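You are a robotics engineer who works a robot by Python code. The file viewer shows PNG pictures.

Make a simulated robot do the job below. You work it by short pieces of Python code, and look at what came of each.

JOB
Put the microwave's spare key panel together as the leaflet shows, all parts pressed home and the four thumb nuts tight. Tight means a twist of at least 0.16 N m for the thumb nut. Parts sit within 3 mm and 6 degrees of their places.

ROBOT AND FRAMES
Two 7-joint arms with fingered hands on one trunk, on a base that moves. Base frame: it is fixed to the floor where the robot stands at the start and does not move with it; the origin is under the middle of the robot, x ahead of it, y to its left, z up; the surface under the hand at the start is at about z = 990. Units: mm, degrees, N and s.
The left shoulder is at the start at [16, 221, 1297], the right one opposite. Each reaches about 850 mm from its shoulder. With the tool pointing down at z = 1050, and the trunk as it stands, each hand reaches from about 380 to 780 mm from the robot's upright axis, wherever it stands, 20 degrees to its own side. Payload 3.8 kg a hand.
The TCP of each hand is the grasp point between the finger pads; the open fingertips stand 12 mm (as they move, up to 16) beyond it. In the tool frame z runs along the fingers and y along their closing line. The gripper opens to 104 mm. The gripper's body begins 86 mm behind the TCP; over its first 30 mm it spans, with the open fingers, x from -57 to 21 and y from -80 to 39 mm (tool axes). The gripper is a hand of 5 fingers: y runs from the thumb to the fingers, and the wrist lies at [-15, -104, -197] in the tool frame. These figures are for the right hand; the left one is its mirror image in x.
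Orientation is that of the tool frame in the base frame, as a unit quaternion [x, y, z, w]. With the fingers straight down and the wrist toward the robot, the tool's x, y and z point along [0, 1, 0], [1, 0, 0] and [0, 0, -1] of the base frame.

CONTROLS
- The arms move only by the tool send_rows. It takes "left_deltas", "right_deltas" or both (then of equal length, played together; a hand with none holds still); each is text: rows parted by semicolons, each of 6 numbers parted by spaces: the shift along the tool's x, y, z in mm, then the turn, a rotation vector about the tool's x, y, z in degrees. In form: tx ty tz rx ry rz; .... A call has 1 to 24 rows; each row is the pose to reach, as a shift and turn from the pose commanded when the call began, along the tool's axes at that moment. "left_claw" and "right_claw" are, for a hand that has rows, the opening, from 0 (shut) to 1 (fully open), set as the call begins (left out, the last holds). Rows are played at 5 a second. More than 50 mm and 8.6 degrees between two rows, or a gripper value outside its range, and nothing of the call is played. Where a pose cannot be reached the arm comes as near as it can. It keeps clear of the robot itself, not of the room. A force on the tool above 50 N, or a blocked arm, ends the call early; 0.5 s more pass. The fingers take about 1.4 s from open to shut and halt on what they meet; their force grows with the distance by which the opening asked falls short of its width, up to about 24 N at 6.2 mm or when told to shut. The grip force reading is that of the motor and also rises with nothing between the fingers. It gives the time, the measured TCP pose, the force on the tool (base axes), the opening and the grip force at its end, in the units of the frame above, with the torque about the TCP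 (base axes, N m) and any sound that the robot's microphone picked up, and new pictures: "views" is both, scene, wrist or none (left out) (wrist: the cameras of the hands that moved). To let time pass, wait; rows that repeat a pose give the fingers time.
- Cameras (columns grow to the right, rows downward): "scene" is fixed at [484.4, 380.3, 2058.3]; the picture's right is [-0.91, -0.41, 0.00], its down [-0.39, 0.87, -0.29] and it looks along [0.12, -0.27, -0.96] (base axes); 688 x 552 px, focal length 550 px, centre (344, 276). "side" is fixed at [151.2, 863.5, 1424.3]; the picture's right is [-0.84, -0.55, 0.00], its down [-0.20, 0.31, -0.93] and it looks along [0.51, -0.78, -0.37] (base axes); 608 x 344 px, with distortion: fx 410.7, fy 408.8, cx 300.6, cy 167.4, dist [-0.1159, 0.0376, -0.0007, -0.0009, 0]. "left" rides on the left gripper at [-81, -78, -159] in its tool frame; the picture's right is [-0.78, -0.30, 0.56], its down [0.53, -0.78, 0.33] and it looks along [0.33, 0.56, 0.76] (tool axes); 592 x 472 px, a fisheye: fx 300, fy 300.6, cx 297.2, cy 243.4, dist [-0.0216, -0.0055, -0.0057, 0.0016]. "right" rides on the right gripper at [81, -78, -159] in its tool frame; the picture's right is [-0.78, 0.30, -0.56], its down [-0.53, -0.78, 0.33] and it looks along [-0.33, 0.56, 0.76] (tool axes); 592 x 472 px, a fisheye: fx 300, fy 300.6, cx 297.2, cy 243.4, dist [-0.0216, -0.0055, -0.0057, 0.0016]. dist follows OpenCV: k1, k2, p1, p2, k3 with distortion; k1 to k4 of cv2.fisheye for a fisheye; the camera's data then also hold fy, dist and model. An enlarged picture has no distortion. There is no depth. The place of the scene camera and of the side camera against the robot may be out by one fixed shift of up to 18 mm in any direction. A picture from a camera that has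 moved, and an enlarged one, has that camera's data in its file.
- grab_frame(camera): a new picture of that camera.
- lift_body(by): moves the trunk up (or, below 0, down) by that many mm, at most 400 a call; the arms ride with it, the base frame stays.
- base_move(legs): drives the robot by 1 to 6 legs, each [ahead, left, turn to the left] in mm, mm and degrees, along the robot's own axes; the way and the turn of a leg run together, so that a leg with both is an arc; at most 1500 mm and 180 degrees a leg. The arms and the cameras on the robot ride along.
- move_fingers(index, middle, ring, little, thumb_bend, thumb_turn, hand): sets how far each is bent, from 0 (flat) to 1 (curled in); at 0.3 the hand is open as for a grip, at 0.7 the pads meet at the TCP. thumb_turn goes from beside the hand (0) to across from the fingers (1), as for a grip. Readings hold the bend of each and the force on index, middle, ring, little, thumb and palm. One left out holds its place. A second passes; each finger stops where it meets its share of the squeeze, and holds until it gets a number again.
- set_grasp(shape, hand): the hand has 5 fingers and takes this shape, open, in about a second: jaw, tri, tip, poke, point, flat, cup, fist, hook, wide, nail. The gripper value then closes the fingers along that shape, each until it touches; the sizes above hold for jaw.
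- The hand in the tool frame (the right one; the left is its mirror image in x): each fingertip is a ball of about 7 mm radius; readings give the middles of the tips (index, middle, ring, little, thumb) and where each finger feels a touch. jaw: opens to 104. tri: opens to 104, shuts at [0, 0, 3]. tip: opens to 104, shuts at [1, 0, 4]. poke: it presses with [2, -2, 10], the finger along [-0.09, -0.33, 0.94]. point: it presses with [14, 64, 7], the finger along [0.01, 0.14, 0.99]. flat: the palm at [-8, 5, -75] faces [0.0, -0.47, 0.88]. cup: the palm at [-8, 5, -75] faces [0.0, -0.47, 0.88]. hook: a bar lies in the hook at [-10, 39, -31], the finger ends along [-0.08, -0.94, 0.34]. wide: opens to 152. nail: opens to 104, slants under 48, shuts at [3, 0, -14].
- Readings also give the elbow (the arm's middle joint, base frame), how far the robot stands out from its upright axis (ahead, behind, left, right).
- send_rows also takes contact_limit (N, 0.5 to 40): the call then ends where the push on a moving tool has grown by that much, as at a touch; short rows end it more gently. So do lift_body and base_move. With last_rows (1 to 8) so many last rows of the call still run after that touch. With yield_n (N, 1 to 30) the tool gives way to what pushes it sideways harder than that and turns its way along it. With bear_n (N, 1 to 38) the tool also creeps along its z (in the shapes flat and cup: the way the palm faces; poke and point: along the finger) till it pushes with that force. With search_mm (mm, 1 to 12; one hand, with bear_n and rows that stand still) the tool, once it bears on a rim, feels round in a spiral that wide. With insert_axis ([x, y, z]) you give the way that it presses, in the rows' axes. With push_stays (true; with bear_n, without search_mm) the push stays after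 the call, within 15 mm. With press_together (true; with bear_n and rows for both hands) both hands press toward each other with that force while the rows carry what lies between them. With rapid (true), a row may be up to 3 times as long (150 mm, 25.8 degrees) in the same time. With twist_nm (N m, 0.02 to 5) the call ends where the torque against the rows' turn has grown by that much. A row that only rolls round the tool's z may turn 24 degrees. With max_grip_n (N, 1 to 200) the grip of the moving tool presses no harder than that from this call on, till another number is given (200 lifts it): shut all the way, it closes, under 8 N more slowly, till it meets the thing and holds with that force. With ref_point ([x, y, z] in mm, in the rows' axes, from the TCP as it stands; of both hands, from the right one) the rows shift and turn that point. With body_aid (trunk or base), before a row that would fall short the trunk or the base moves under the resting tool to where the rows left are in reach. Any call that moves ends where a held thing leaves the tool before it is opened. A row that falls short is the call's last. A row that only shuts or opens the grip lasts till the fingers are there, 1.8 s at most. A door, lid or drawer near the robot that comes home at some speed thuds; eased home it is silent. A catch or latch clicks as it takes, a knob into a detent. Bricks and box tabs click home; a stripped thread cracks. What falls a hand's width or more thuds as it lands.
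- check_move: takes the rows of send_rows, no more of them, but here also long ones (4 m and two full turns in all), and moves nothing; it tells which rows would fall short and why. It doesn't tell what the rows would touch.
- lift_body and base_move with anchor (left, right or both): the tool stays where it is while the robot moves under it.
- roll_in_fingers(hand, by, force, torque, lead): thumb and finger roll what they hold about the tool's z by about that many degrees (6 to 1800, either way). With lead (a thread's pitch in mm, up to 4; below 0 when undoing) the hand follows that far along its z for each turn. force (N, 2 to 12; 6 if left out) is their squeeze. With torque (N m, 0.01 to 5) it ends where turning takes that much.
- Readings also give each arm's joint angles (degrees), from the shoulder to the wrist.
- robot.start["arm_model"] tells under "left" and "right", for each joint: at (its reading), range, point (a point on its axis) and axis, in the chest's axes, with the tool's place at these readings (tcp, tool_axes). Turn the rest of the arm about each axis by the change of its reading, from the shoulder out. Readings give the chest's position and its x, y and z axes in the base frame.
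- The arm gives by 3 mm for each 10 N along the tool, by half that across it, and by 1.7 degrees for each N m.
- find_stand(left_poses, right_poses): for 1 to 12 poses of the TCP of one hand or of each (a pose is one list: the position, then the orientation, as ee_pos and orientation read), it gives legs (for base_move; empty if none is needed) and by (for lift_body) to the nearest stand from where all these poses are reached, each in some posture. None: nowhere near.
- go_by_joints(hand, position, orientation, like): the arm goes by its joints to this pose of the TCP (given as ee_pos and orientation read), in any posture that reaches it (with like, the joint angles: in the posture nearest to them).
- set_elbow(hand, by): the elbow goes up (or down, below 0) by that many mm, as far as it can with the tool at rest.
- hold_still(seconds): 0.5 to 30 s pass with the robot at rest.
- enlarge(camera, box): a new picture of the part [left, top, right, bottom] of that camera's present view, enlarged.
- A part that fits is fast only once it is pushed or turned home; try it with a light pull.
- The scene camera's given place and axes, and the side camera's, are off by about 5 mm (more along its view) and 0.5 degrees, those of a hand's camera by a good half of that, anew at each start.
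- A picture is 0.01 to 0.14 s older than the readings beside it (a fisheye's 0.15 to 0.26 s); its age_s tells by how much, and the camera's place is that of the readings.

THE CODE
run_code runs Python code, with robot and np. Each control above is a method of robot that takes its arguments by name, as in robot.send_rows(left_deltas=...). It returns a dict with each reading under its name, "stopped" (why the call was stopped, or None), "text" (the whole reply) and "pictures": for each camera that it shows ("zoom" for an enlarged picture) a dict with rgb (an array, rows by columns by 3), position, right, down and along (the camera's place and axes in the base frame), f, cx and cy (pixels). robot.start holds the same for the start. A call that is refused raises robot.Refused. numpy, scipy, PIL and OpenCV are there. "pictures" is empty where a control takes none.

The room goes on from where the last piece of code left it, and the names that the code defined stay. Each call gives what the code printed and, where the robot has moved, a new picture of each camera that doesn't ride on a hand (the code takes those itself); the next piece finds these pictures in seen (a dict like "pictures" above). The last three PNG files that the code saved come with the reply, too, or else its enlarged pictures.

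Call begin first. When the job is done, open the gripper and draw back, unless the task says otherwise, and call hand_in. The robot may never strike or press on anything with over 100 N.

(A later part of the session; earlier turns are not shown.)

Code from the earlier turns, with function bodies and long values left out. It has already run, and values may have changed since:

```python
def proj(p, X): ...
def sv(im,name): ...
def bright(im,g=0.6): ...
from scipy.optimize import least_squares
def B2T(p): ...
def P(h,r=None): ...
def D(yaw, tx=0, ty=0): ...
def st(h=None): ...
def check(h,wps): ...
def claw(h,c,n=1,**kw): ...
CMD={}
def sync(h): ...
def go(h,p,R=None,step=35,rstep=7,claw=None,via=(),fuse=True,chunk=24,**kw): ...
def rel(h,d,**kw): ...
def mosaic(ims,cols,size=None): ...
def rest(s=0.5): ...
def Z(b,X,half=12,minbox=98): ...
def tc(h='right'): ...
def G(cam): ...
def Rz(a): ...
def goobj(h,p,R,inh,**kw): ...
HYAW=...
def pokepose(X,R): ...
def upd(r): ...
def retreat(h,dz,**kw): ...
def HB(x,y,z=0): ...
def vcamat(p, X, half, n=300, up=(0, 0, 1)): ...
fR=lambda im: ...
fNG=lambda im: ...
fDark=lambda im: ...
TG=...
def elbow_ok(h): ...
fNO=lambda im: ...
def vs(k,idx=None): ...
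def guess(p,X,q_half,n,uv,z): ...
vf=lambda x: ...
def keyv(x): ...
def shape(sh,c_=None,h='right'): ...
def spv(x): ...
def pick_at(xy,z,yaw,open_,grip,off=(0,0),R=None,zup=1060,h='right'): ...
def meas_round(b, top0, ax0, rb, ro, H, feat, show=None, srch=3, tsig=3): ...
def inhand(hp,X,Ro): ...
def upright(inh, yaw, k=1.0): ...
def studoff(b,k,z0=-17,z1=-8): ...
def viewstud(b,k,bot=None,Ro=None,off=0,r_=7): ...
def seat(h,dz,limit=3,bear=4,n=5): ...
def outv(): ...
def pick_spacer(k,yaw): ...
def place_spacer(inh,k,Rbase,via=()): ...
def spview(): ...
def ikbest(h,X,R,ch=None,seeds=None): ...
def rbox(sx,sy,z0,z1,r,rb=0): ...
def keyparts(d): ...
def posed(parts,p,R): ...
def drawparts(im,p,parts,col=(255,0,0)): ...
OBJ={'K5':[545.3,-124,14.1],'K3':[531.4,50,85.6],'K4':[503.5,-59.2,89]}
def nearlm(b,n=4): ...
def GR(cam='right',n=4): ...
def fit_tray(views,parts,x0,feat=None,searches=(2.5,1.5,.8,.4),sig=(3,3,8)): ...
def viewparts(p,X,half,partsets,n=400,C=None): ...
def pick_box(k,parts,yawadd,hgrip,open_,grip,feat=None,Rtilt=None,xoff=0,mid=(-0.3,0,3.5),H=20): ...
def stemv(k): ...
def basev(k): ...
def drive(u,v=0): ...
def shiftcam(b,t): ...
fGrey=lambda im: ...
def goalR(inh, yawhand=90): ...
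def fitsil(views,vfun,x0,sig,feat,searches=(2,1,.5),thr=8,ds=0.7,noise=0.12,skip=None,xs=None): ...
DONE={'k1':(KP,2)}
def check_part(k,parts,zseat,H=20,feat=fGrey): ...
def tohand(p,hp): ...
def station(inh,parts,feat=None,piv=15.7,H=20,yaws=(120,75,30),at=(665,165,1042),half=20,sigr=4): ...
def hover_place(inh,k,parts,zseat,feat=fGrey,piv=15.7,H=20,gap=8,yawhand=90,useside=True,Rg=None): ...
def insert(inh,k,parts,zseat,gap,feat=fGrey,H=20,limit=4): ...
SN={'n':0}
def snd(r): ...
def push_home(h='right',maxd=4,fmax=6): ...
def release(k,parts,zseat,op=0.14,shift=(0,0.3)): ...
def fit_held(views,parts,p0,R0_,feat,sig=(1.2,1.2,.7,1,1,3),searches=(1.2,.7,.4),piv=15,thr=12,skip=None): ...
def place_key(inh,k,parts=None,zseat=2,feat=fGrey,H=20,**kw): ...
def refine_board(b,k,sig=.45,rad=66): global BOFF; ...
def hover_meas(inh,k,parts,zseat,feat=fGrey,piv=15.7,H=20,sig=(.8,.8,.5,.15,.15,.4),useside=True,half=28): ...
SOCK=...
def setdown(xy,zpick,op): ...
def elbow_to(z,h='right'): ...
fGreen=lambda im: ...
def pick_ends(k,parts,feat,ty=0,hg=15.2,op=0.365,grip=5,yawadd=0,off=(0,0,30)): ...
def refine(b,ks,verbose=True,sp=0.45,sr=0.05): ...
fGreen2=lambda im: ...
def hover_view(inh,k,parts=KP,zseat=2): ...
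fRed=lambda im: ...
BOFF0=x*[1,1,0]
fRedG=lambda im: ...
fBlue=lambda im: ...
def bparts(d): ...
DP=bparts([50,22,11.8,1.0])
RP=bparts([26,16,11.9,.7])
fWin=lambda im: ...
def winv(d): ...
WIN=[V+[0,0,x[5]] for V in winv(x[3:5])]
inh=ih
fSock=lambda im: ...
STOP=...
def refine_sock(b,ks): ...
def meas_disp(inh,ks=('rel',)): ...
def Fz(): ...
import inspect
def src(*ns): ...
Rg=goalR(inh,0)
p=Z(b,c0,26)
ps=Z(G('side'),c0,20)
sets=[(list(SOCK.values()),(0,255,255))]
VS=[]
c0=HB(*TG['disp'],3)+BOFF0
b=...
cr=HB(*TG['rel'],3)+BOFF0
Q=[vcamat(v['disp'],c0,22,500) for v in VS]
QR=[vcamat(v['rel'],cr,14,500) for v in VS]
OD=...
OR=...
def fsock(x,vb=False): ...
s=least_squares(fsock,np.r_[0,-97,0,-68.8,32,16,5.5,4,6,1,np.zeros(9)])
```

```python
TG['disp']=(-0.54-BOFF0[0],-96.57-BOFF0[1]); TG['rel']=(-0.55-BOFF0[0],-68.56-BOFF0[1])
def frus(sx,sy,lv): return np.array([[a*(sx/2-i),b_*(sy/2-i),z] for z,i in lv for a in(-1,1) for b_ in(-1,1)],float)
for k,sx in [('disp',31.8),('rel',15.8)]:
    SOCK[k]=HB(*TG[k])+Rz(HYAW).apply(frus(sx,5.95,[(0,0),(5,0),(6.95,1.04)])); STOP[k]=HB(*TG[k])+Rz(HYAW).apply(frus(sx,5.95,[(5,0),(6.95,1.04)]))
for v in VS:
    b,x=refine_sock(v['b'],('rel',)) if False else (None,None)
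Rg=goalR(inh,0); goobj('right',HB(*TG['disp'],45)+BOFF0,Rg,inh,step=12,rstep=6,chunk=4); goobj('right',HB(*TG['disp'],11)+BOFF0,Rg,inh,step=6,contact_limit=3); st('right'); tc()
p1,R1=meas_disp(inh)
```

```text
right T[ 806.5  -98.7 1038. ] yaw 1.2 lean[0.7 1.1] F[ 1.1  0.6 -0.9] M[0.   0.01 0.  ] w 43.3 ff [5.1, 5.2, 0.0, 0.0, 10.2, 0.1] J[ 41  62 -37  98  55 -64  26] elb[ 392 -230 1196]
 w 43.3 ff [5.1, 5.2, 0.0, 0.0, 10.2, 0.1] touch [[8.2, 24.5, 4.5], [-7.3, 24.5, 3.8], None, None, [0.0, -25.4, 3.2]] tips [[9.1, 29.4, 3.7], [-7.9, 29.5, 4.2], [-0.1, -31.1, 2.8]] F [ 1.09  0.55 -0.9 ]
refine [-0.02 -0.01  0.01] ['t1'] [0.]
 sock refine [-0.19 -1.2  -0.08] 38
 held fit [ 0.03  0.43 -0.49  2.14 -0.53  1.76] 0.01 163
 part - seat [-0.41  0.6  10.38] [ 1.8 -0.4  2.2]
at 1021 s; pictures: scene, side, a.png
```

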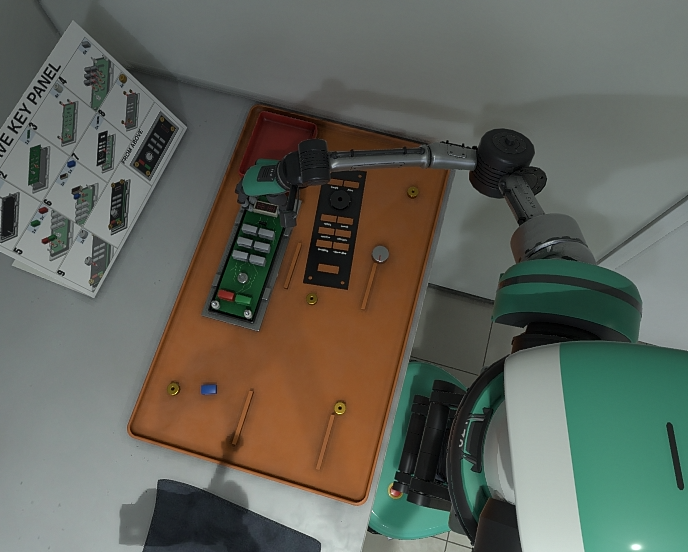

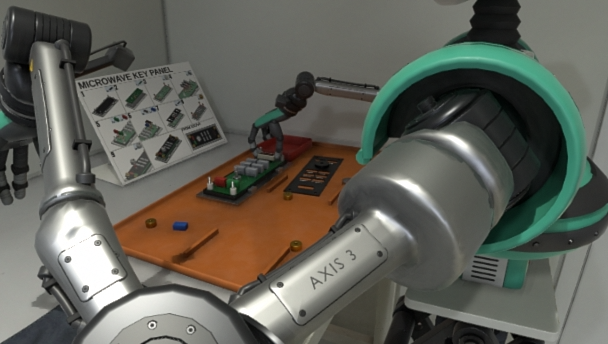

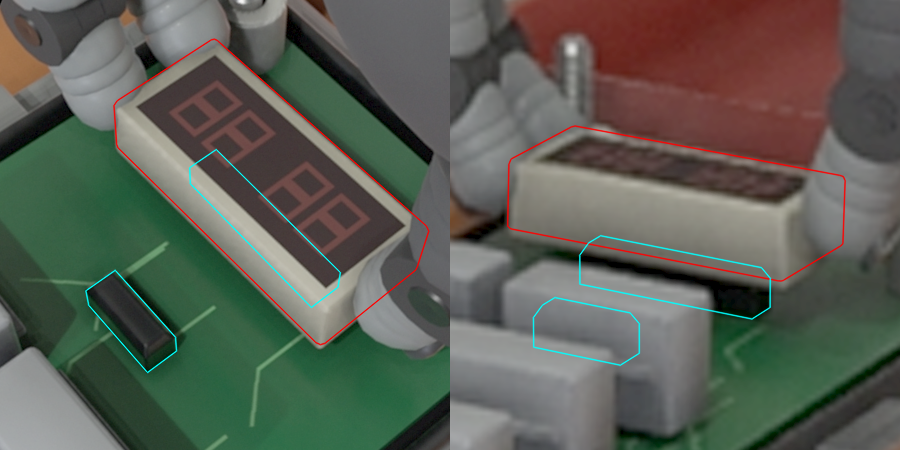

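```python
def meas_disp2(inh,parts=WIN,full=DP,k='disp',ks=('rel',),feat=fWin,piv=11.3,half=36):
    rest(); b,x=refine_sock(GR(),ks); hp=b['hp']; p0,R0_=hp[0]+hp[1].apply(inh[0]),hp[1]*inh[1]; p=Z(b,p0+[0,0,2],half)
    p1,R1,C=fit_held([p],parts,p0,R0_,feat,sig=(.5,.5,.5,1.5,1.5,1.5),piv=piv,thr=8); e=(R1*min([Rz(-HYAW),Rz(-HYAW+180)],key=lambda Q:(R1*Q).magnitude())).as_rotvec()
    print(' part - seat',np.round(p1-HB(*TG[k]),2),'rot u,v,z',np.round(np.degrees(e),1)); sets=[(posed(full,p1,R1),(255,0,0)),(list(SOCK.values()),(0,255,255))]
    sv(mosaic([viewparts(p,p1+[0,8,2],half,sets,450),viewparts(Z(shiftcam(G('side'),x),p1,20),p1+[0,0,2],half,sets,450)],2),'a.png'); return p1,R1,inhand(hp,p1,R1)
p1,R1,inh=meas_disp2(inh)
for it in range(2):
    ic=inhand(CMD['right'],p1,R1); goobj('right',HB(*TG['disp'],9),Rg,ic,fuse=False)
    p1,R1,inh=meas_disp2(inh)
```

```text
refine [-0.04 -0.04  0.02] ['t1'] [0.01]
 sock refine [-0.22 -1.16 -0.07] 37
 held fit [ 0.06  0.43 -0.55  2.13 -0.6   1.75] 0.02 163
 part - seat [-0.32  0.46 10.34] rot u,v,z [ 2.1 -0.5  1.7]
refine [-0.38  0.07  0.07] ['t1'] [0.03]
 sock refine [-0.19 -1.15 -0.08] 38
 held fit [-0.03  0.18 -0.27 -0.23 -0.34 -0.93] 0.01 163
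 part - seat [0.38 0.25 8.53] rot u,v,z [-0.3 -0.3 -0.7]
refine [-0.66  0.37  0.05] ['t1'] [0.05]
 sock refine [-0.1  -1.22 -0.08] 38
 held fit [ 0.02 -0.01 -0.03 -0.04 -0.03  0.02] 0.0 163
 part - seat [-0.78  0.59  9.36] rot u,v,z [ 0.1  0.1 -0.2]
at 1023 s; pictures: scene, side, a.png
```

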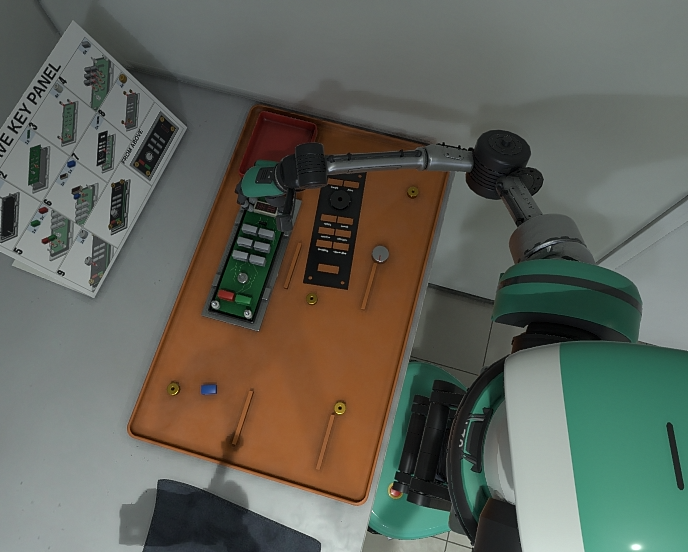

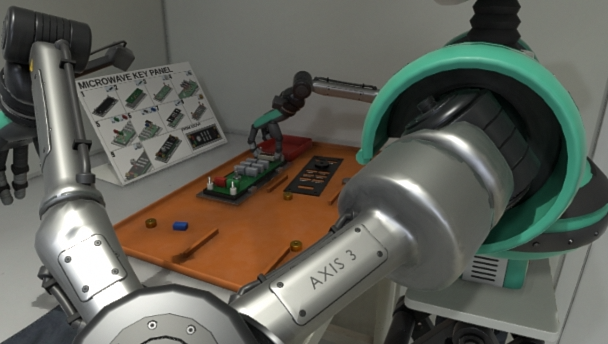

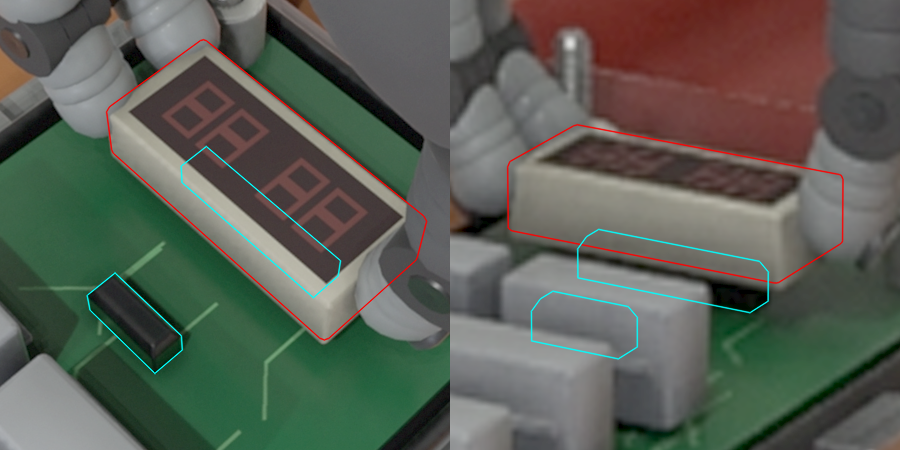

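```python
rel('right',[.55,-.45,-1.5],fuse=False); p1,R1,inh=meas_disp2(inh); n0=SN['n']
d=HB(*TG['disp'])-p1
if np.abs(d[:2]).max()<1.0:
    r=rel('right',[d[0]*.3,d[1]*.3,d[2]-.5],step=.8,contact_limit=5,fuse=False); print(r['stopped']); rest(); tc()
    p1,R1,inh2=meas_disp2(inh); print(SN['n']-n0)
```

```text
refine [-0.06  0.39 -0.04] ['t1'] [0.03]
 sock refine [ 0.05 -0.47 -0.09] 38
 held fit [ 0.12 -0.08  0.09 -0.45  0.14 -1.55] 0.01 162
 part - seat [ 0.21 -0.15  7.82] rot u,v,z [-0.4  0.2 -1.7]
STOPPED: stopped in row 10 (right hand): the force on the tool changed by as much as was asked; the commanded pose now lies on the row's line, as far along as the tool got
stopped in row 10 (right hand): the force on the tool changed by as much as was asked; the commanded pose now lies on the row's line, as far along as the tool got
 w 44.8 ff [4.8, 5.2, 0.0, 0.0, 10.8, 0.1] touch [[7.9, 23.8, 4.6], [-8.9, 23.8, 3.8], None, None, [-1.6, -26.2, 2.7]] tips [[8.2, 29.1, 4.3], [-9.1, 28.9, 4.3], [-0.6, -31.2, 2.4]] F [0.08 0.59 1.46]
refine [ 0.    0.15 -0.03] ['t1'] [0.02]
 sock refine [ 0.33 -1.18 -0.02] 48
 held fit [-0.07 -0.58  0.4   2.65  0.28  1.72] 0.02 162
 part - seat [ 0.22 -0.14  5.21] rot u,v,z [2.3 0.6 0. ]
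0
at 1028 s; pictures: scene, side, a.png
```

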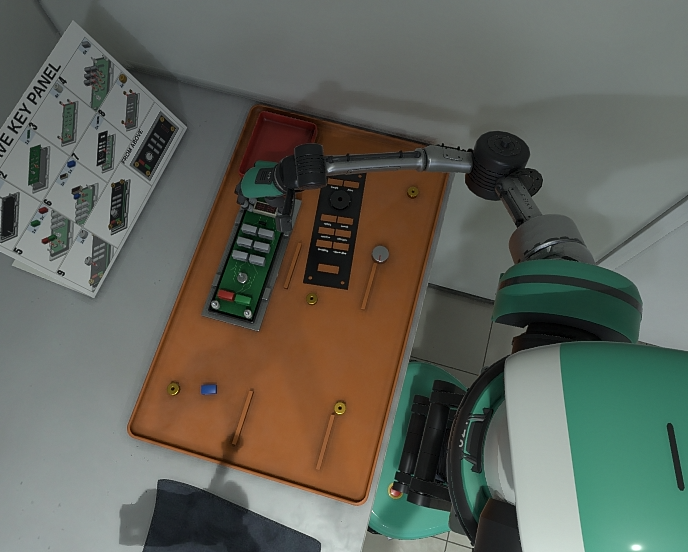

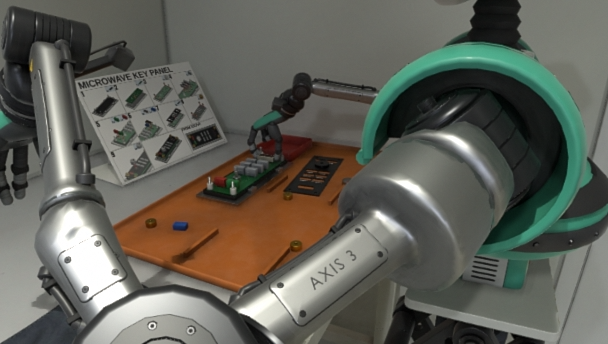

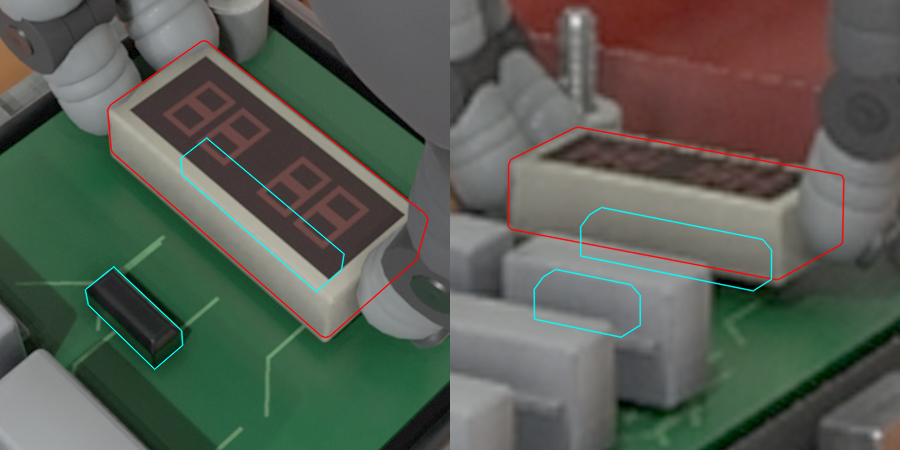

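```python
inh=inh2
for i in range(6):
    rel('right',[0,0,-.7],fuse=False); r=rest(); F=B2T(r['right_mean force']); print(i,np.round(F,1),r['right_gripper_width'],np.round(P('right')[0],1))
    if SN['n']>n0 or F[2]>9: break
tc(); p1,R1,inh2=meas_disp2(inh)
```

```text
0 [-0.   0.6  2.3] 44.1 [ 808.   -98.3 1032.5]
1 [-0.7  1.   2.4] 44.3 [ 808.1  -98.5 1032.5]
2 [-0.3  0.2  4.3] 44.3 [ 808.   -98.3 1032.3]
3 [-0.9  1.4  5.2] 43.9 [ 807.4  -98.3 1032.1]
4 [-0.7  1.2  5.1] 43.9 [ 807.4  -98.3 1032.1]
5 [-1.   1.2  5.6] 43.9 [ 807.4  -98.4 1031.9]
 w 43.9 ff [4.7, 5.1, 0.0, 0.0, 10.8, 0.0] touch [[8.5, 23.2, 4.1], [-9.9, 23.7, 3.8], None, None, [0.1, -26.3, 2.7]] tips [[9.5, 28.9, 3.7], [-9.1, 28.9, 4.3], [-0.1, -31.3, 3.2]] F [-0.97  1.16  5.65]
refine [-0.08  0.05  0.01] ['t1'] [0.01]
 sock refine [ 0.12 -0.9  -0.05] 40
 held fit [-0.    0.15  0.66 -0.92  0.48 -0.24] 0.02 161
 part - seat [ 0.5  -0.38  4.55] rot u,v,z [ 1.4  0.9 -0.2]
at 1033 s; pictures: scene, side, a.png
```

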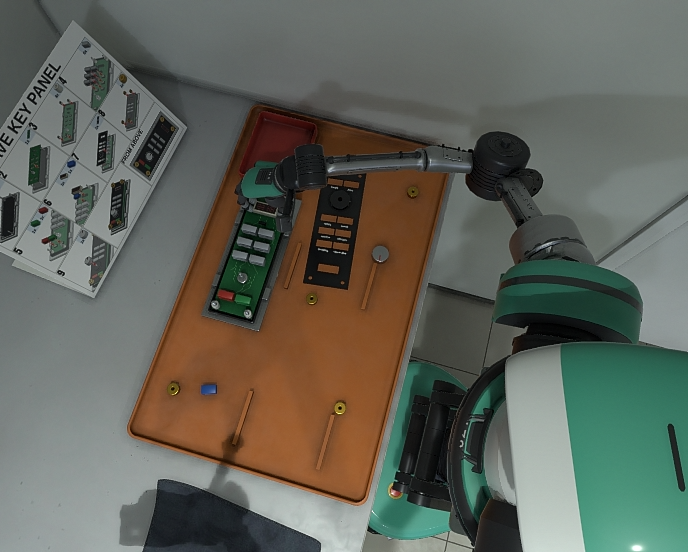

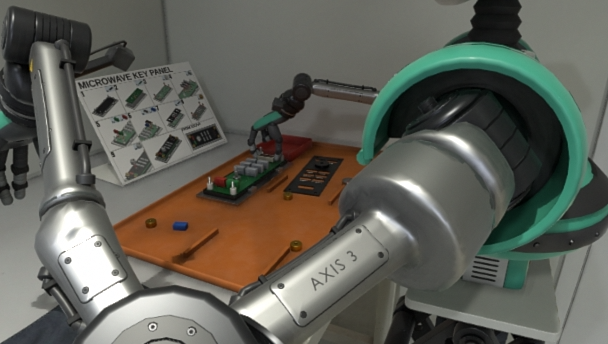

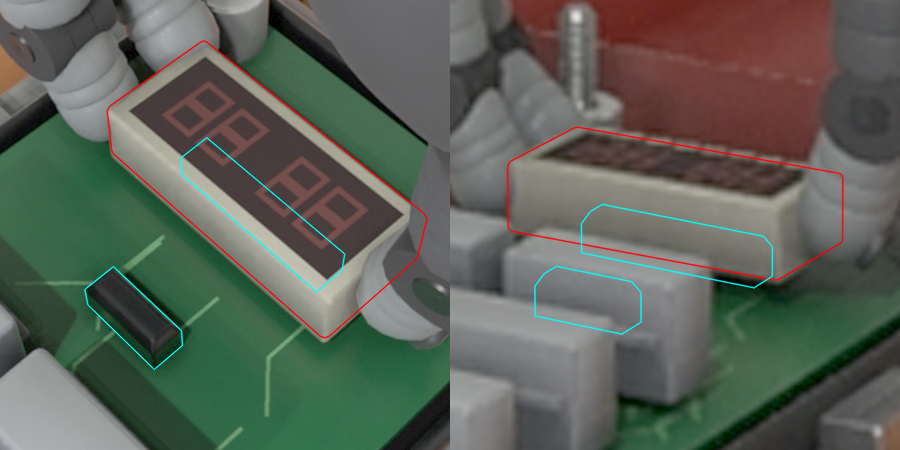

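```python
inh=inh2; sync('right')
rows=['0 0 0 0 0 0']*2
for a in [(0,1.5,0),(0,0,0),(0,-1.5,0),(0,0,0),(0,0,1.5),(0,0,0),(0,0,-1.5),(0,0,0),(1,0,0),(0,0,0),(-1,0,0),(0,0,0)]:
    rows+=['0 0 0 %g %g %g'%a]
rows+=['0 0 0 0 0 0']*3
r=upd(robot.send_rows(right_deltas='; '.join(rows),bear_n=7,ref_point=[0,-1,10],right_claw=0,max_grip_n=14)); print(r['text'][:400]); rest(); sync('right'); st('right'); tc()
p1,R1,inh2=meas_disp2(inh); print(SN['n']-n0)
```

```text
time_s: 1036.9
left_ee_pos: [658.2, 670.5, 1200.0]
left_orientation: [0.656, 0.755, 0.0, 0.0]
left_contact_force: [0.3, 0.6, -0.8]
left_mean force: [0.04, 0.16, -0.01]
left_moment: [0.02, 0.03, 0.04]
left_gripper_width: 103.7
left_gripper_force: 0.1
left_shape: jaw
left_bend: [0.3, 0.3, 0.3, 0.3, 0.3, 0.97]
left_finger forces: [0.1, 0.0, 0.1, 0.1, 0.1, 0.1]
left_fingertips: [[-5.4, 57.7, 3.0], [11
right T[ 808.3  -98.8 1030.3] yaw 0.3 lean[ 0.3 -1. ] F[-0.1 -0.2  7.2] M[-0.   -0.03  0.03] w 44.6 ff [7.0, 7.2, 0.1, 0.0, 14.2, 0.0] J[ 41  61 -38  98  52 -65  27] elb[ 397 -226 1189]
 w 44.6 ff [7.0, 7.2, 0.1, 0.0, 14.2, 0.0] touch [[9.2, 23.9, 3.9], [-8.1, 24.3, 3.1], None, None, [-0.1, -25.9, 3.1]] tips [[9.5, 28.9, 3.7], [-8.8, 28.5, 2.5], [-0.1, -31.3, 3.2]] F [-0.18  0.03  7.27]
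refine [-0.55  0.39  0.05] ['t1'] [0.05]
 sock refine [ 0.29 -1.25 -0.01] 53
 held fit [ 0.02  0.16  0.85 -0.76 -0.64  0.12] 0.01 163
 part - seat [ 0.31 -0.23  3.38] rot u,v,z [ 0.4 -0.1 -0. ]
0
at 1038 s; pictures: scene, side, a.png
```

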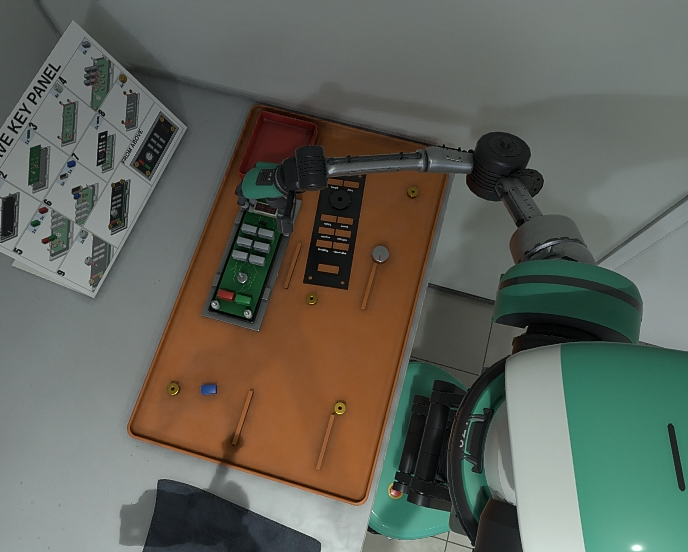

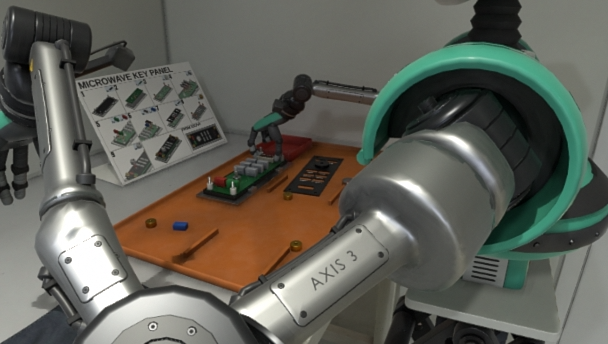

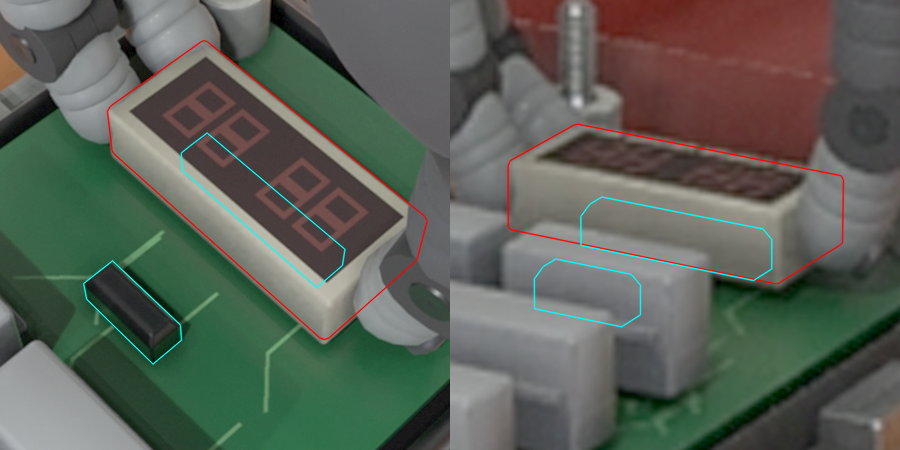

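```python
retreat('right',0.3); tc(); claw('right',0.53,2); tc()
r=rel('right',[0,0,14],step=2,contact_limit=3); print(r['stopped']); tc()
if not r['stopped']:
    rel('right',[0,0,50],step=10); rest(); st('right')
    b,x=refine_sock(GR(),('rel',)); p=Z(b,HB(*TG['disp'],8),34)
    p2,R2,C=fit_held([p],WIN,p1,R1,fWin,sig=(.3,.3,1.5,1,1,.5),piv=3,thr=8); print(p2-HB(*TG['disp']))
    sv(mosaic([viewparts(p,p2,34,[(posed(DP,p2,R2),(255,0,0))],450),viewparts(Z(shiftcam(G('side'),x),p2,22),p2,34,[(posed(DP,p2,R2),(255,0,0))],450)],2),'a.png')
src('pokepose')
```

```text
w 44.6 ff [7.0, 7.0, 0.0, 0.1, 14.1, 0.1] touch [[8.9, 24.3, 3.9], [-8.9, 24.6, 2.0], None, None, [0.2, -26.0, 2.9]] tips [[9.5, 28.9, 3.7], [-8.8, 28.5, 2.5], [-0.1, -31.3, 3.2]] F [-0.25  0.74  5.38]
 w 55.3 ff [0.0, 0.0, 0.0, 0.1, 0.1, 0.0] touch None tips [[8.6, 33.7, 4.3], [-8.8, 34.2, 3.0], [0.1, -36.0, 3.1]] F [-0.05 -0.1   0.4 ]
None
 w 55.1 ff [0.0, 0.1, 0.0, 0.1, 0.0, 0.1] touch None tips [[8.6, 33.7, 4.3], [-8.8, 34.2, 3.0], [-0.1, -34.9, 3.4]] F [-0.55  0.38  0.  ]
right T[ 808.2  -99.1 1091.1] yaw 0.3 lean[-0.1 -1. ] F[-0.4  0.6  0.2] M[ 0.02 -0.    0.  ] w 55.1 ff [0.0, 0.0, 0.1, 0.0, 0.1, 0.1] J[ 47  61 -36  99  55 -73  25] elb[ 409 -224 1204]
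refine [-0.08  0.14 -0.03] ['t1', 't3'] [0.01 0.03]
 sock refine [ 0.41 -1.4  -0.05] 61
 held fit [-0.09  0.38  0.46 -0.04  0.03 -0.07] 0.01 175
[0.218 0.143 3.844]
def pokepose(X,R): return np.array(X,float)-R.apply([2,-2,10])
at 1045 s; pictures: scene, side, a.png
```

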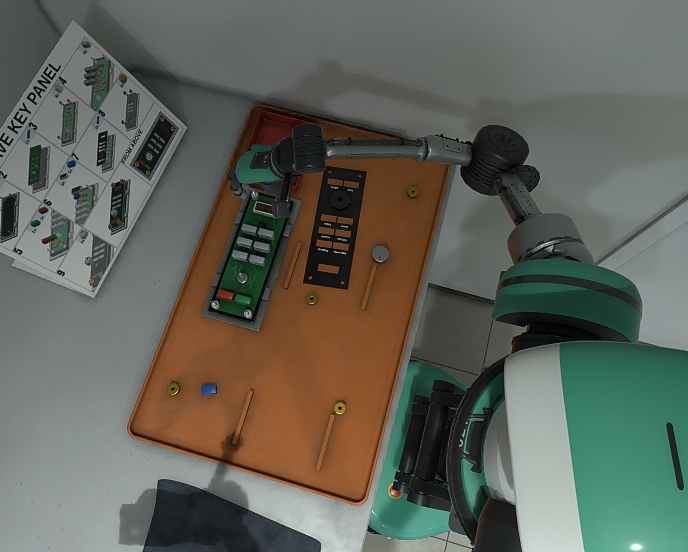

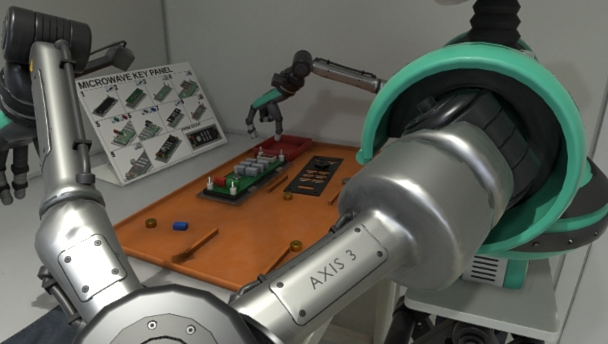

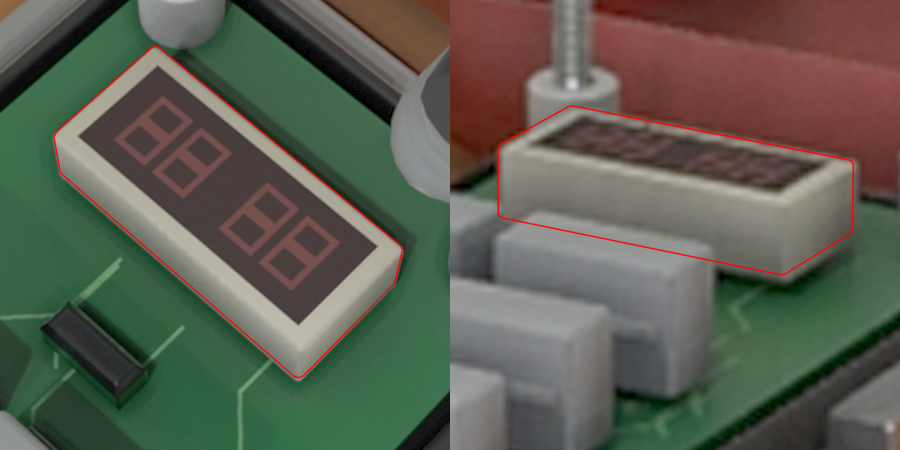

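```python
def press2(X,forces=(8,12,16),yaw=0,zup=1075,up=True):
    Rp=D(yaw); n0=SN['n']
    go('right',pokepose([X[0],X[1],zup],Rp),Rp,step=20); go('right',pokepose([X[0],X[1],X[2]+6],Rp),Rp,step=10,contact_limit=3)
    r=go('right',pokepose([X[0],X[1],X[2]-8],Rp),Rp,step=1.5,contact_limit=2,fuse=False); r=rest()
    def tip(r): p,R=P('right'); return np.round(p+R.apply(r['right_fingertips'][0])-[0,0,7],1)
    print('touch',tip(r),np.round(B2T(r['right_mean force']),1))
    for f in forces:
        r=upd(robot.send_rows(right_deltas='; '.join(['0 0 0 0 0 0']*7),bear_n=f,insert_axis=[0,0,1])); sync('right')
        print(f,'tip',tip(r),'F',np.round(B2T(r['right_contact_force']),1),r['right_finger forces'])
        if SN['n']>n0: break
    if up: retreat('right',12); go('right',pokepose([X[0],X[1],zup],Rp),Rp,step=15)
    return SN['n']>n0
rel('right',[0,0,15]); shape('poke')
print(press2(HB(*TG['disp'],15)+BOFF0,(8,12,16,20)))
def chk_disp():
    rest(); b,x=refine_sock(GR(),('rel',)); p=Z(b,HB(*TG['disp'],8),34)
    p2,R2,C=fit_held([p],WIN,HB(*TG['disp'],1),R1,fWin,sig=(.3,.3,2.5,1,1,.5),piv=3,thr=8,searches=(2,1.2,.7,.4)); print(p2-HB(*TG['disp']))
    sv(mosaic([viewparts(p,p2,34,[(posed(DP,p2,R2),(255,0,0))],450),viewparts(Z(shiftcam(G('side'),x),p2,22),p2,34,[(posed(DP,p2,R2),(255,0,0))],450)],2),'a.png')
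chk_disp()
```

```text
STOPPED: stopped in row 6 (right hand): the force on the tool changed by as much as was asked; the commanded pose now lies on the row's line, as far along as the tool got
touch [ 811.2  -97.5 1031.9] [0.1 0.1 1.1]
8 tip [ 805.   -95.7 1030.9] F [-1.9  2.5  7.8] [8.1, 0.0, 0.1, 0.1, 0.0, 0.0]
  SOUND ['heard: snap']
12 tip [ 806.3  -97.1 1027.1] F [-4.1  0.3 12.9] [12.1, 0.0, 0.0, 0.1, 0.1, 0.1]
True
refine [ 0.11 -0.01 -0.05] ['t1', 't3'] [0.02 0.02]
 sock refine [ 0.65 -1.13 -0.05] 57
 held fit [ 0.26  0.2  -0.05 -0.53  0.32 -0.65] 0.01 174
[0.238 0.177 0.956]
at 1059 s; pictures: scene, side, a.png
```

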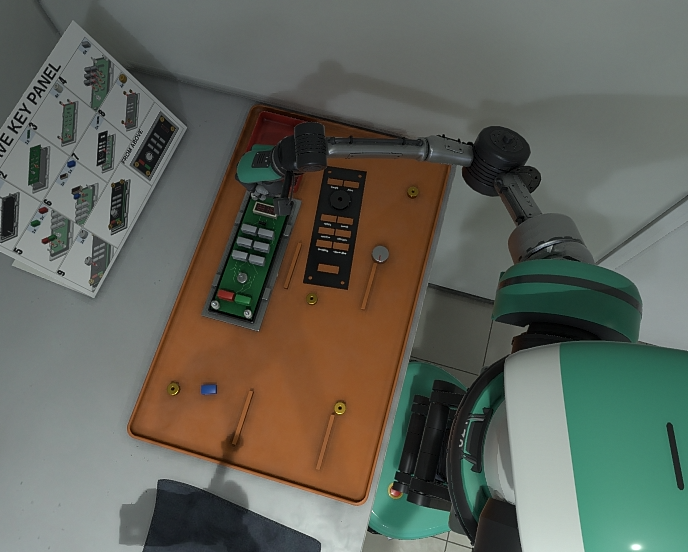

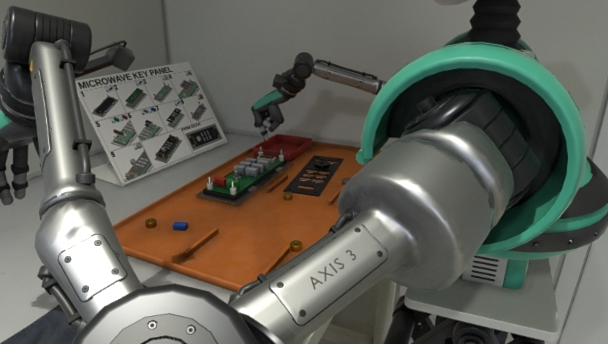

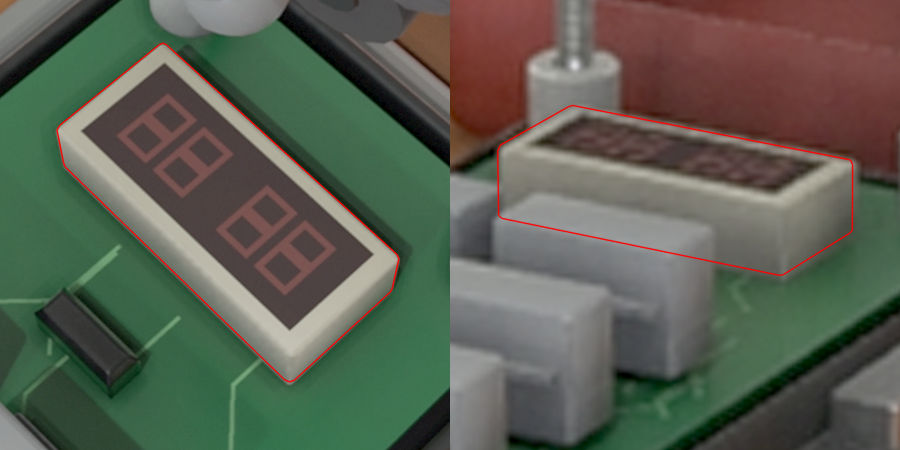

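```python
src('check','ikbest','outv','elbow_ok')
go('right',[780,20,1110],D(10),step=25,chunk=5); shape('tip',0.365); tc()
x=OBJ['relay']; print(x, DONE.keys())
check('right',[(np.array([790,270,1080.]),D(19)),(np.array([801,275,1008.6]),D(19))])
```

```text
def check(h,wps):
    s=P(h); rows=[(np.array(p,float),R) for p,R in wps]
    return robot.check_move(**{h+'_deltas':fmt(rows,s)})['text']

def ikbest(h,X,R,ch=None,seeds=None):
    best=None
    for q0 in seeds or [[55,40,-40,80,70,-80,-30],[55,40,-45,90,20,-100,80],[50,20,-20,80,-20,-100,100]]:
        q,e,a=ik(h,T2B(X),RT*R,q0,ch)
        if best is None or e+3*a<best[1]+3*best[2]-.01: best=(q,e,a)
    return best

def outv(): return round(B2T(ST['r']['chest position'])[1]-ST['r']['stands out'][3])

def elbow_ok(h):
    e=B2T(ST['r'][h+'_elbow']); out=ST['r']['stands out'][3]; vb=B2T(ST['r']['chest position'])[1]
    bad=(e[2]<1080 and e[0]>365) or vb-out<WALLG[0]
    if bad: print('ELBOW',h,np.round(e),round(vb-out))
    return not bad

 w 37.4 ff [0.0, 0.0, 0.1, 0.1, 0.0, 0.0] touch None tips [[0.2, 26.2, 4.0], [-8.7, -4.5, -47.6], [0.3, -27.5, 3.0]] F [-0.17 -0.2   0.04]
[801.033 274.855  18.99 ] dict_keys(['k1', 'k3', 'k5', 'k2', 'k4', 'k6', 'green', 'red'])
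at 1064 s; pictures: scene, side
```

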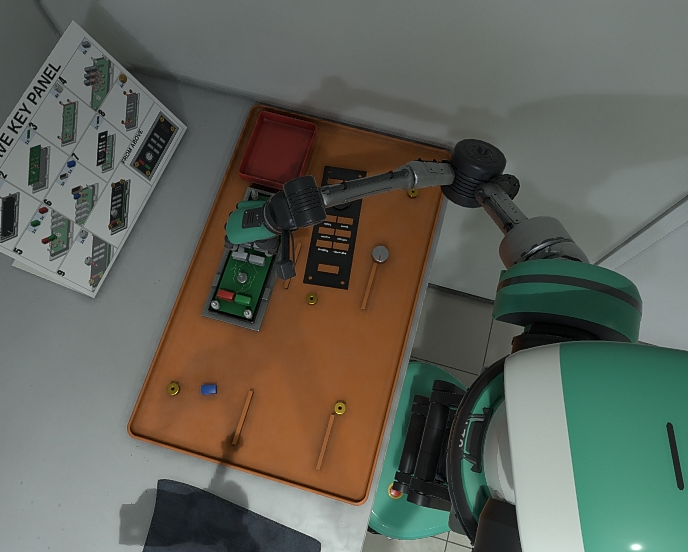

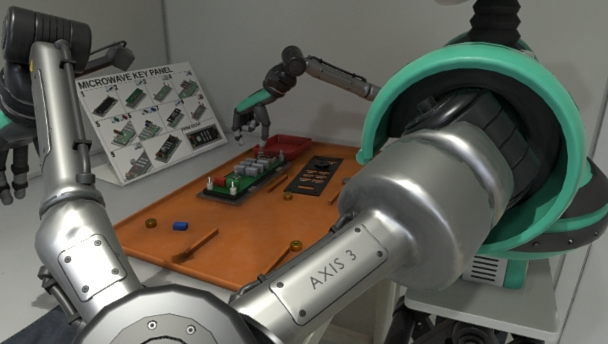

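```python
t=check('right',[(np.array([790,270,1080.]),D(19)),(np.array([801,275,1008.6]),D(19))]); print(t)
if 'short' not in t.lower() or 'no row' in t.lower():
    go('right',[790,200,1100],D(19),step=25,chunk=4); st('right')
    inh,zp=pick_ends('relay',RP,fBlue,hg=8.9,op=0.365,grip=8); print(inh[0])
```

```text
every row is in reach
right fingertips at the last pose, as now bent (base frame): [[777.0, 396.0, 1005.0], [755.0, 374.0, 1056.0], [759.0, 359.0, 1065.0], [764.0, 348.0, 1071.0], [730.0, 372.0, 1006.0]]
right T[ 789.4  201.  1098.5] yaw 19.3 lean[-0.1 -0.2] F[-0.4  0.2  0.1] M[-0.02 -0.03 -0.01] w 37.4 ff [0.0, 0.0, 0.2, 0.0, 0.1, 0.0] J[ 59  27 -51 101  42 -86  35] elb[ 514  -95 1171]
right T[ 800.3  273.5 1038.5] yaw 18.8 lean[-0.1 -0.2] F[-0.6 -0.2 -0.1] M[0.04 0.   0.01] w 37.4 ff [0.0, 0.0, 0.0, 0.0, 0.1, 0.0] J[ 58  16 -59  90  33 -79  40] elb[ 525  -37 1153]
-110
refine [-0.22 -0.58 -0.12] ['n1'] [0.05]
[800.995 274.571  18.676] 0.023294341476592872 123
[0.699 0.371 0.087]
 w 37.4 ff [0.0, 0.0, 0.0, 0.1, 0.1, 0.1] touch None tips [[0.2, 26.2, 4.0], [-8.7, -4.5, -47.6], [0.3, -27.5, 3.0]] F [ 0.02 -0.28 -0.17]
-110
 w 22.9 ff [7.5, 0.1, 0.0, 0.0, 7.5, 0.0] touch [[0.1, 13.0, 4.5], None, None, None, [0.0, -15.5, 2.5]] tips [[0.0, 18.1, 3.9], [-7.8, -3.3, -58.7], [0.4, -19.9, 2.3]] F [0.11 0.   0.  ]
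 w 25.0 ff [7.8, 0.1, 0.0, 0.1, 8.0, 0.1] touch [[-0.5, 12.6, 3.9], None, None, None, [-0.1, -15.0, 2.8]] tips [[-0.3, 16.2, 3.7], [-7.8, -3.3, -58.7], [0.1, -20.3, 2.8]] F [0.21 0.09 0.09]
[ 0.4  0.  12.3]
at 1080 s; pictures: scene, side, a.png
```

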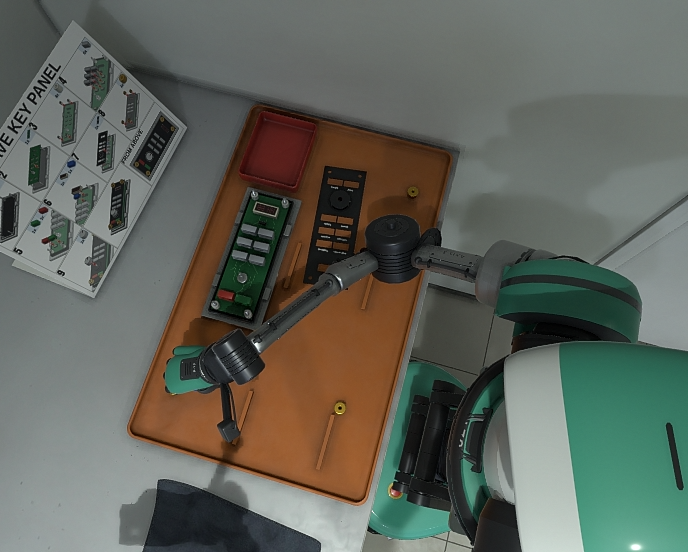

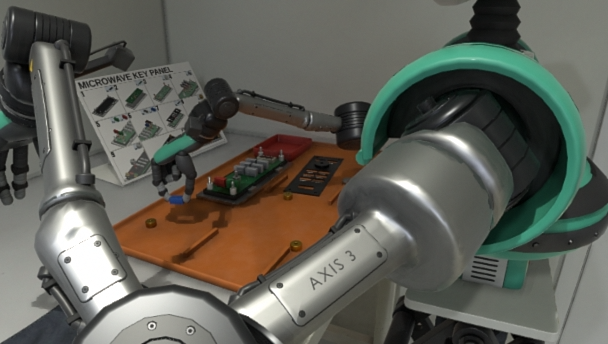

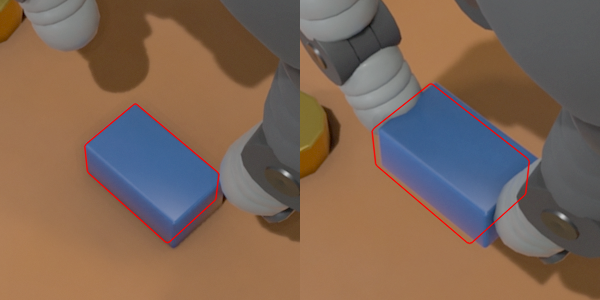

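```python
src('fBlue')
inh=(inh[0]+[0,-1.5,0],inh[1])
go('right',[760,230,1095],D(25),step=20,chunk=4); st('right')
inh=station(inh,RP,fBlue,piv=8.9,H=12,yaws=(100,55,10),at=(680,175,1042),half=20); st('right'); tc()
```

```text
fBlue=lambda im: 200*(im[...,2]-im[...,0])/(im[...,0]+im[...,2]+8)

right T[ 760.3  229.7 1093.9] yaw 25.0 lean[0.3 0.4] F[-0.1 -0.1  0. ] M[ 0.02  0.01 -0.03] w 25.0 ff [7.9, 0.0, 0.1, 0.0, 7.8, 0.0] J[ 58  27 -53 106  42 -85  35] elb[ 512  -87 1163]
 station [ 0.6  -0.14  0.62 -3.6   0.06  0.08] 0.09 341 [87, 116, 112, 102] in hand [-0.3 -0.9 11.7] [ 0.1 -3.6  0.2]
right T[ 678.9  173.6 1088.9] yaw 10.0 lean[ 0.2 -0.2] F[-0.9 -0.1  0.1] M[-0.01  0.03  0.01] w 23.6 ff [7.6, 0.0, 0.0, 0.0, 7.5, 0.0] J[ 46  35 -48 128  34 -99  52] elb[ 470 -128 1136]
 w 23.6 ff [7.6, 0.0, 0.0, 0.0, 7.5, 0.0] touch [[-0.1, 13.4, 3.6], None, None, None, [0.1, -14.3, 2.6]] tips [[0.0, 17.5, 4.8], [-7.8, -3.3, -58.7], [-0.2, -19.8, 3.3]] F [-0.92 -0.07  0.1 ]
at 1092 s; pictures: scene, side, b.png
```

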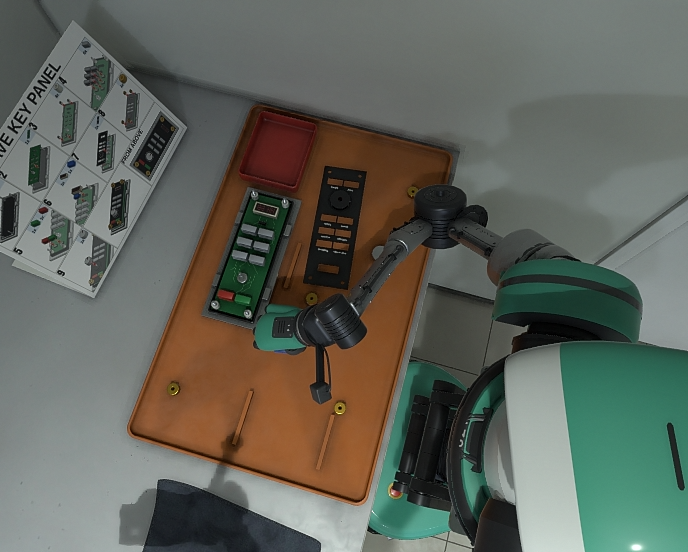

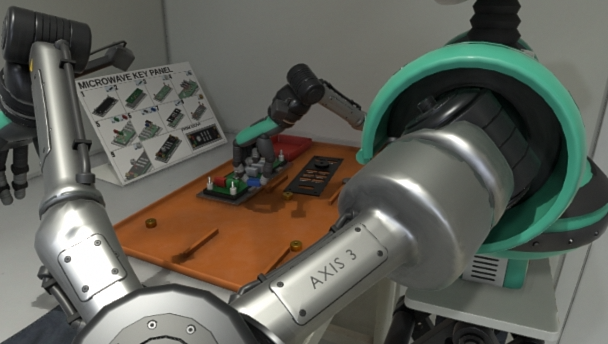

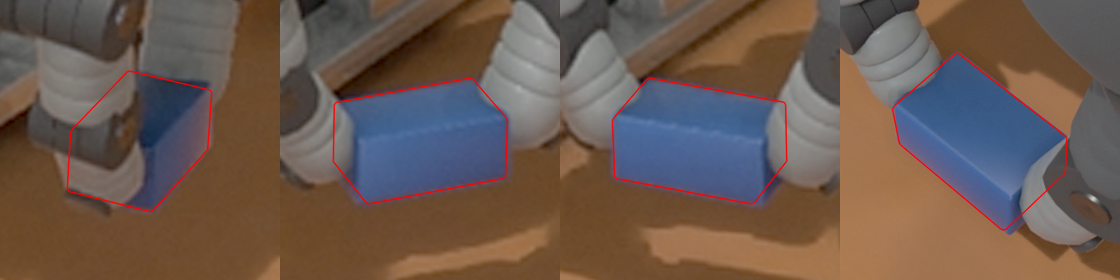

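```python
WREF=posed(WIN,HB(*TG['disp'])+[.23,.16,.95],Rz(HYAW))
def refine_win(b):
    p=Z(b,HB(*TG['disp'],12),30); x,res,n,C=fitsil([p],lambda x:[V+x for V in WREF],BOFF0,[.7,.7,.2],fWin,searches=(1.5,.8,.4),noise=.2,thr=10); print(' win refine',np.round(x,2),n)
    return shiftcam(b,x),x
def meas_rel(inh,sig=(.8,.8,.4,1,1,1.5)):
    rest(); b,x=refine_win(GR()); hp=b['hp']; p0,R0_=hp[0]+hp[1].apply(inh[0]),hp[1]*inh[1]; p=Z(b,p0+[0,0,4],26)
    p1,R1,C=fit_held([p],RP,p0,R0_,fBlue,sig=sig,piv=8.9,thr=10); e=(R1*min([Rz(-HYAW),Rz(-HYAW+180)],key=lambda Q:(R1*Q).magnitude())).as_rotvec()
    print(' part - seat',np.round(p1-HB(*TG['rel']),2),'rot u,v,z',np.round(np.degrees(e),1)); sets=[(posed(RP,p1,R1),(255,0,0)),([SOCK['rel']],(0,255,255))]
    sv(mosaic([viewparts(p,p1+[0,0,2],24,sets,450),viewparts(Z(shiftcam(G('side'),x),p1,20),p1+[0,0,4],24,sets,450)],2),'a.png'); return p1,R1,inhand(hp,p1,R1)
go('right',[740,60,1110],D(0),step=25,chunk=4); elbow_to(1180)
Rg=goalR(inh,0); goobj('right',HB(*TG['rel'],55)+BOFF0,Rg,inh,step=20,chunk=4); goobj('right',HB(*TG['rel'],24)+BOFF0,Rg,inh,step=6,contact_limit=3); st('right'); print(outv())
p1,R1,inh2=meas_rel(inh)
```

```text
right T[ 806.9  -70.3 1051.2] yaw 0.4 lean[0.2 3.6] F[-0.3 -0.2 -0.4] M[0.01 0.03 0.  ] w 23.6 ff [7.6, 0.0, 0.0, 0.1, 7.5, 0.1] J[ 37  55 -28 100  51 -71  26] elb[ 400 -212 1166]
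-287
 win refine [ 0.44 -1.19  0.01] 61
 held fit [-0.12  0.19  0.71  2.66  0.25  0.31] 0.03 92
 part - seat [-0.58  0.77 24.77] rot u,v,z [2.6 0.2 0.3]
at 1100 s; pictures: scene, side, a.png
```

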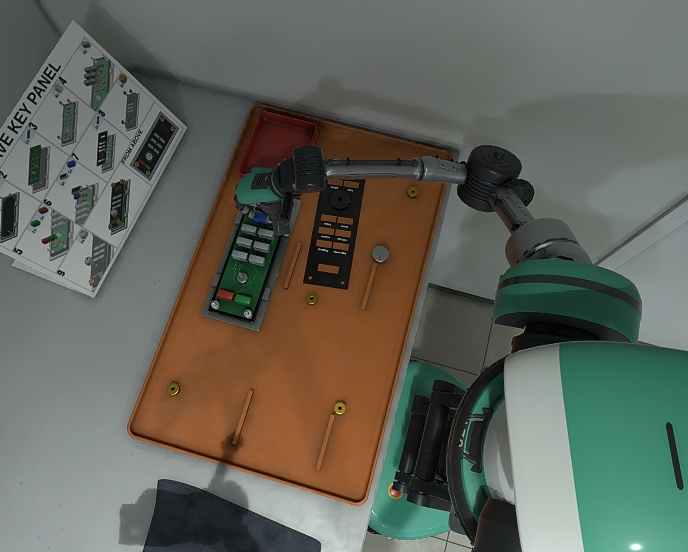

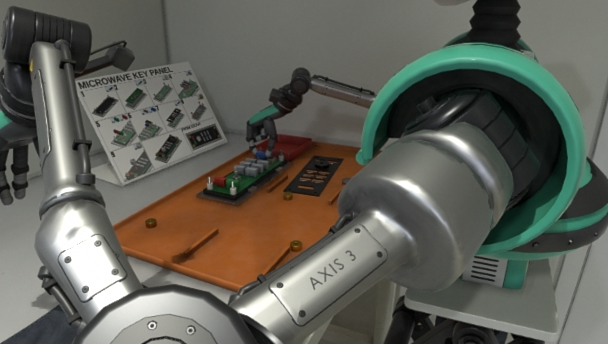

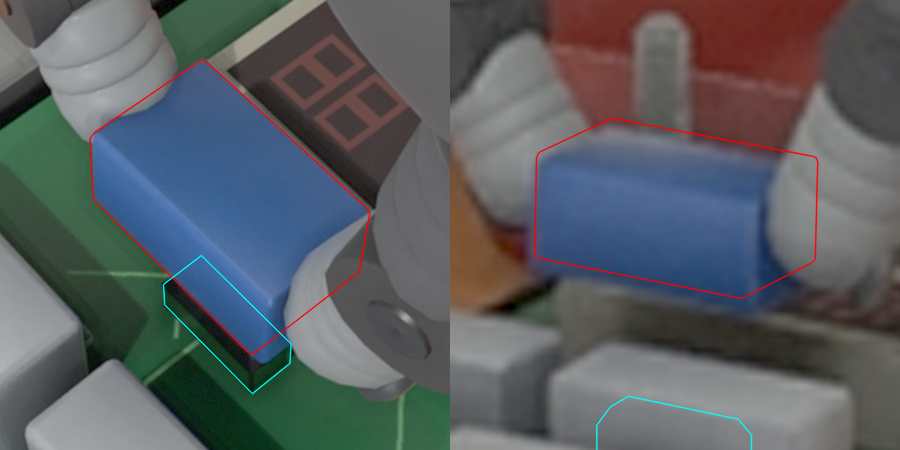

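```python
b,x=refine_win(GR()); p=Z(b,p1+[0,0,5],22); qa=vcamat(p,p1+[0,0,5],20,800)
ps=Z(shiftcam(G('side'),x),p1+[0,0,5],20); qb=vcamat(ps,p1+[0,0,5],20,800)
sv(mosaic([bright(qa['rgb']),bright(qb['rgb'])],2),'a.png')
```

```text
win refine [ 0.43 -1.19  0.02] 61
at 1100 s; pictures: a.png
```

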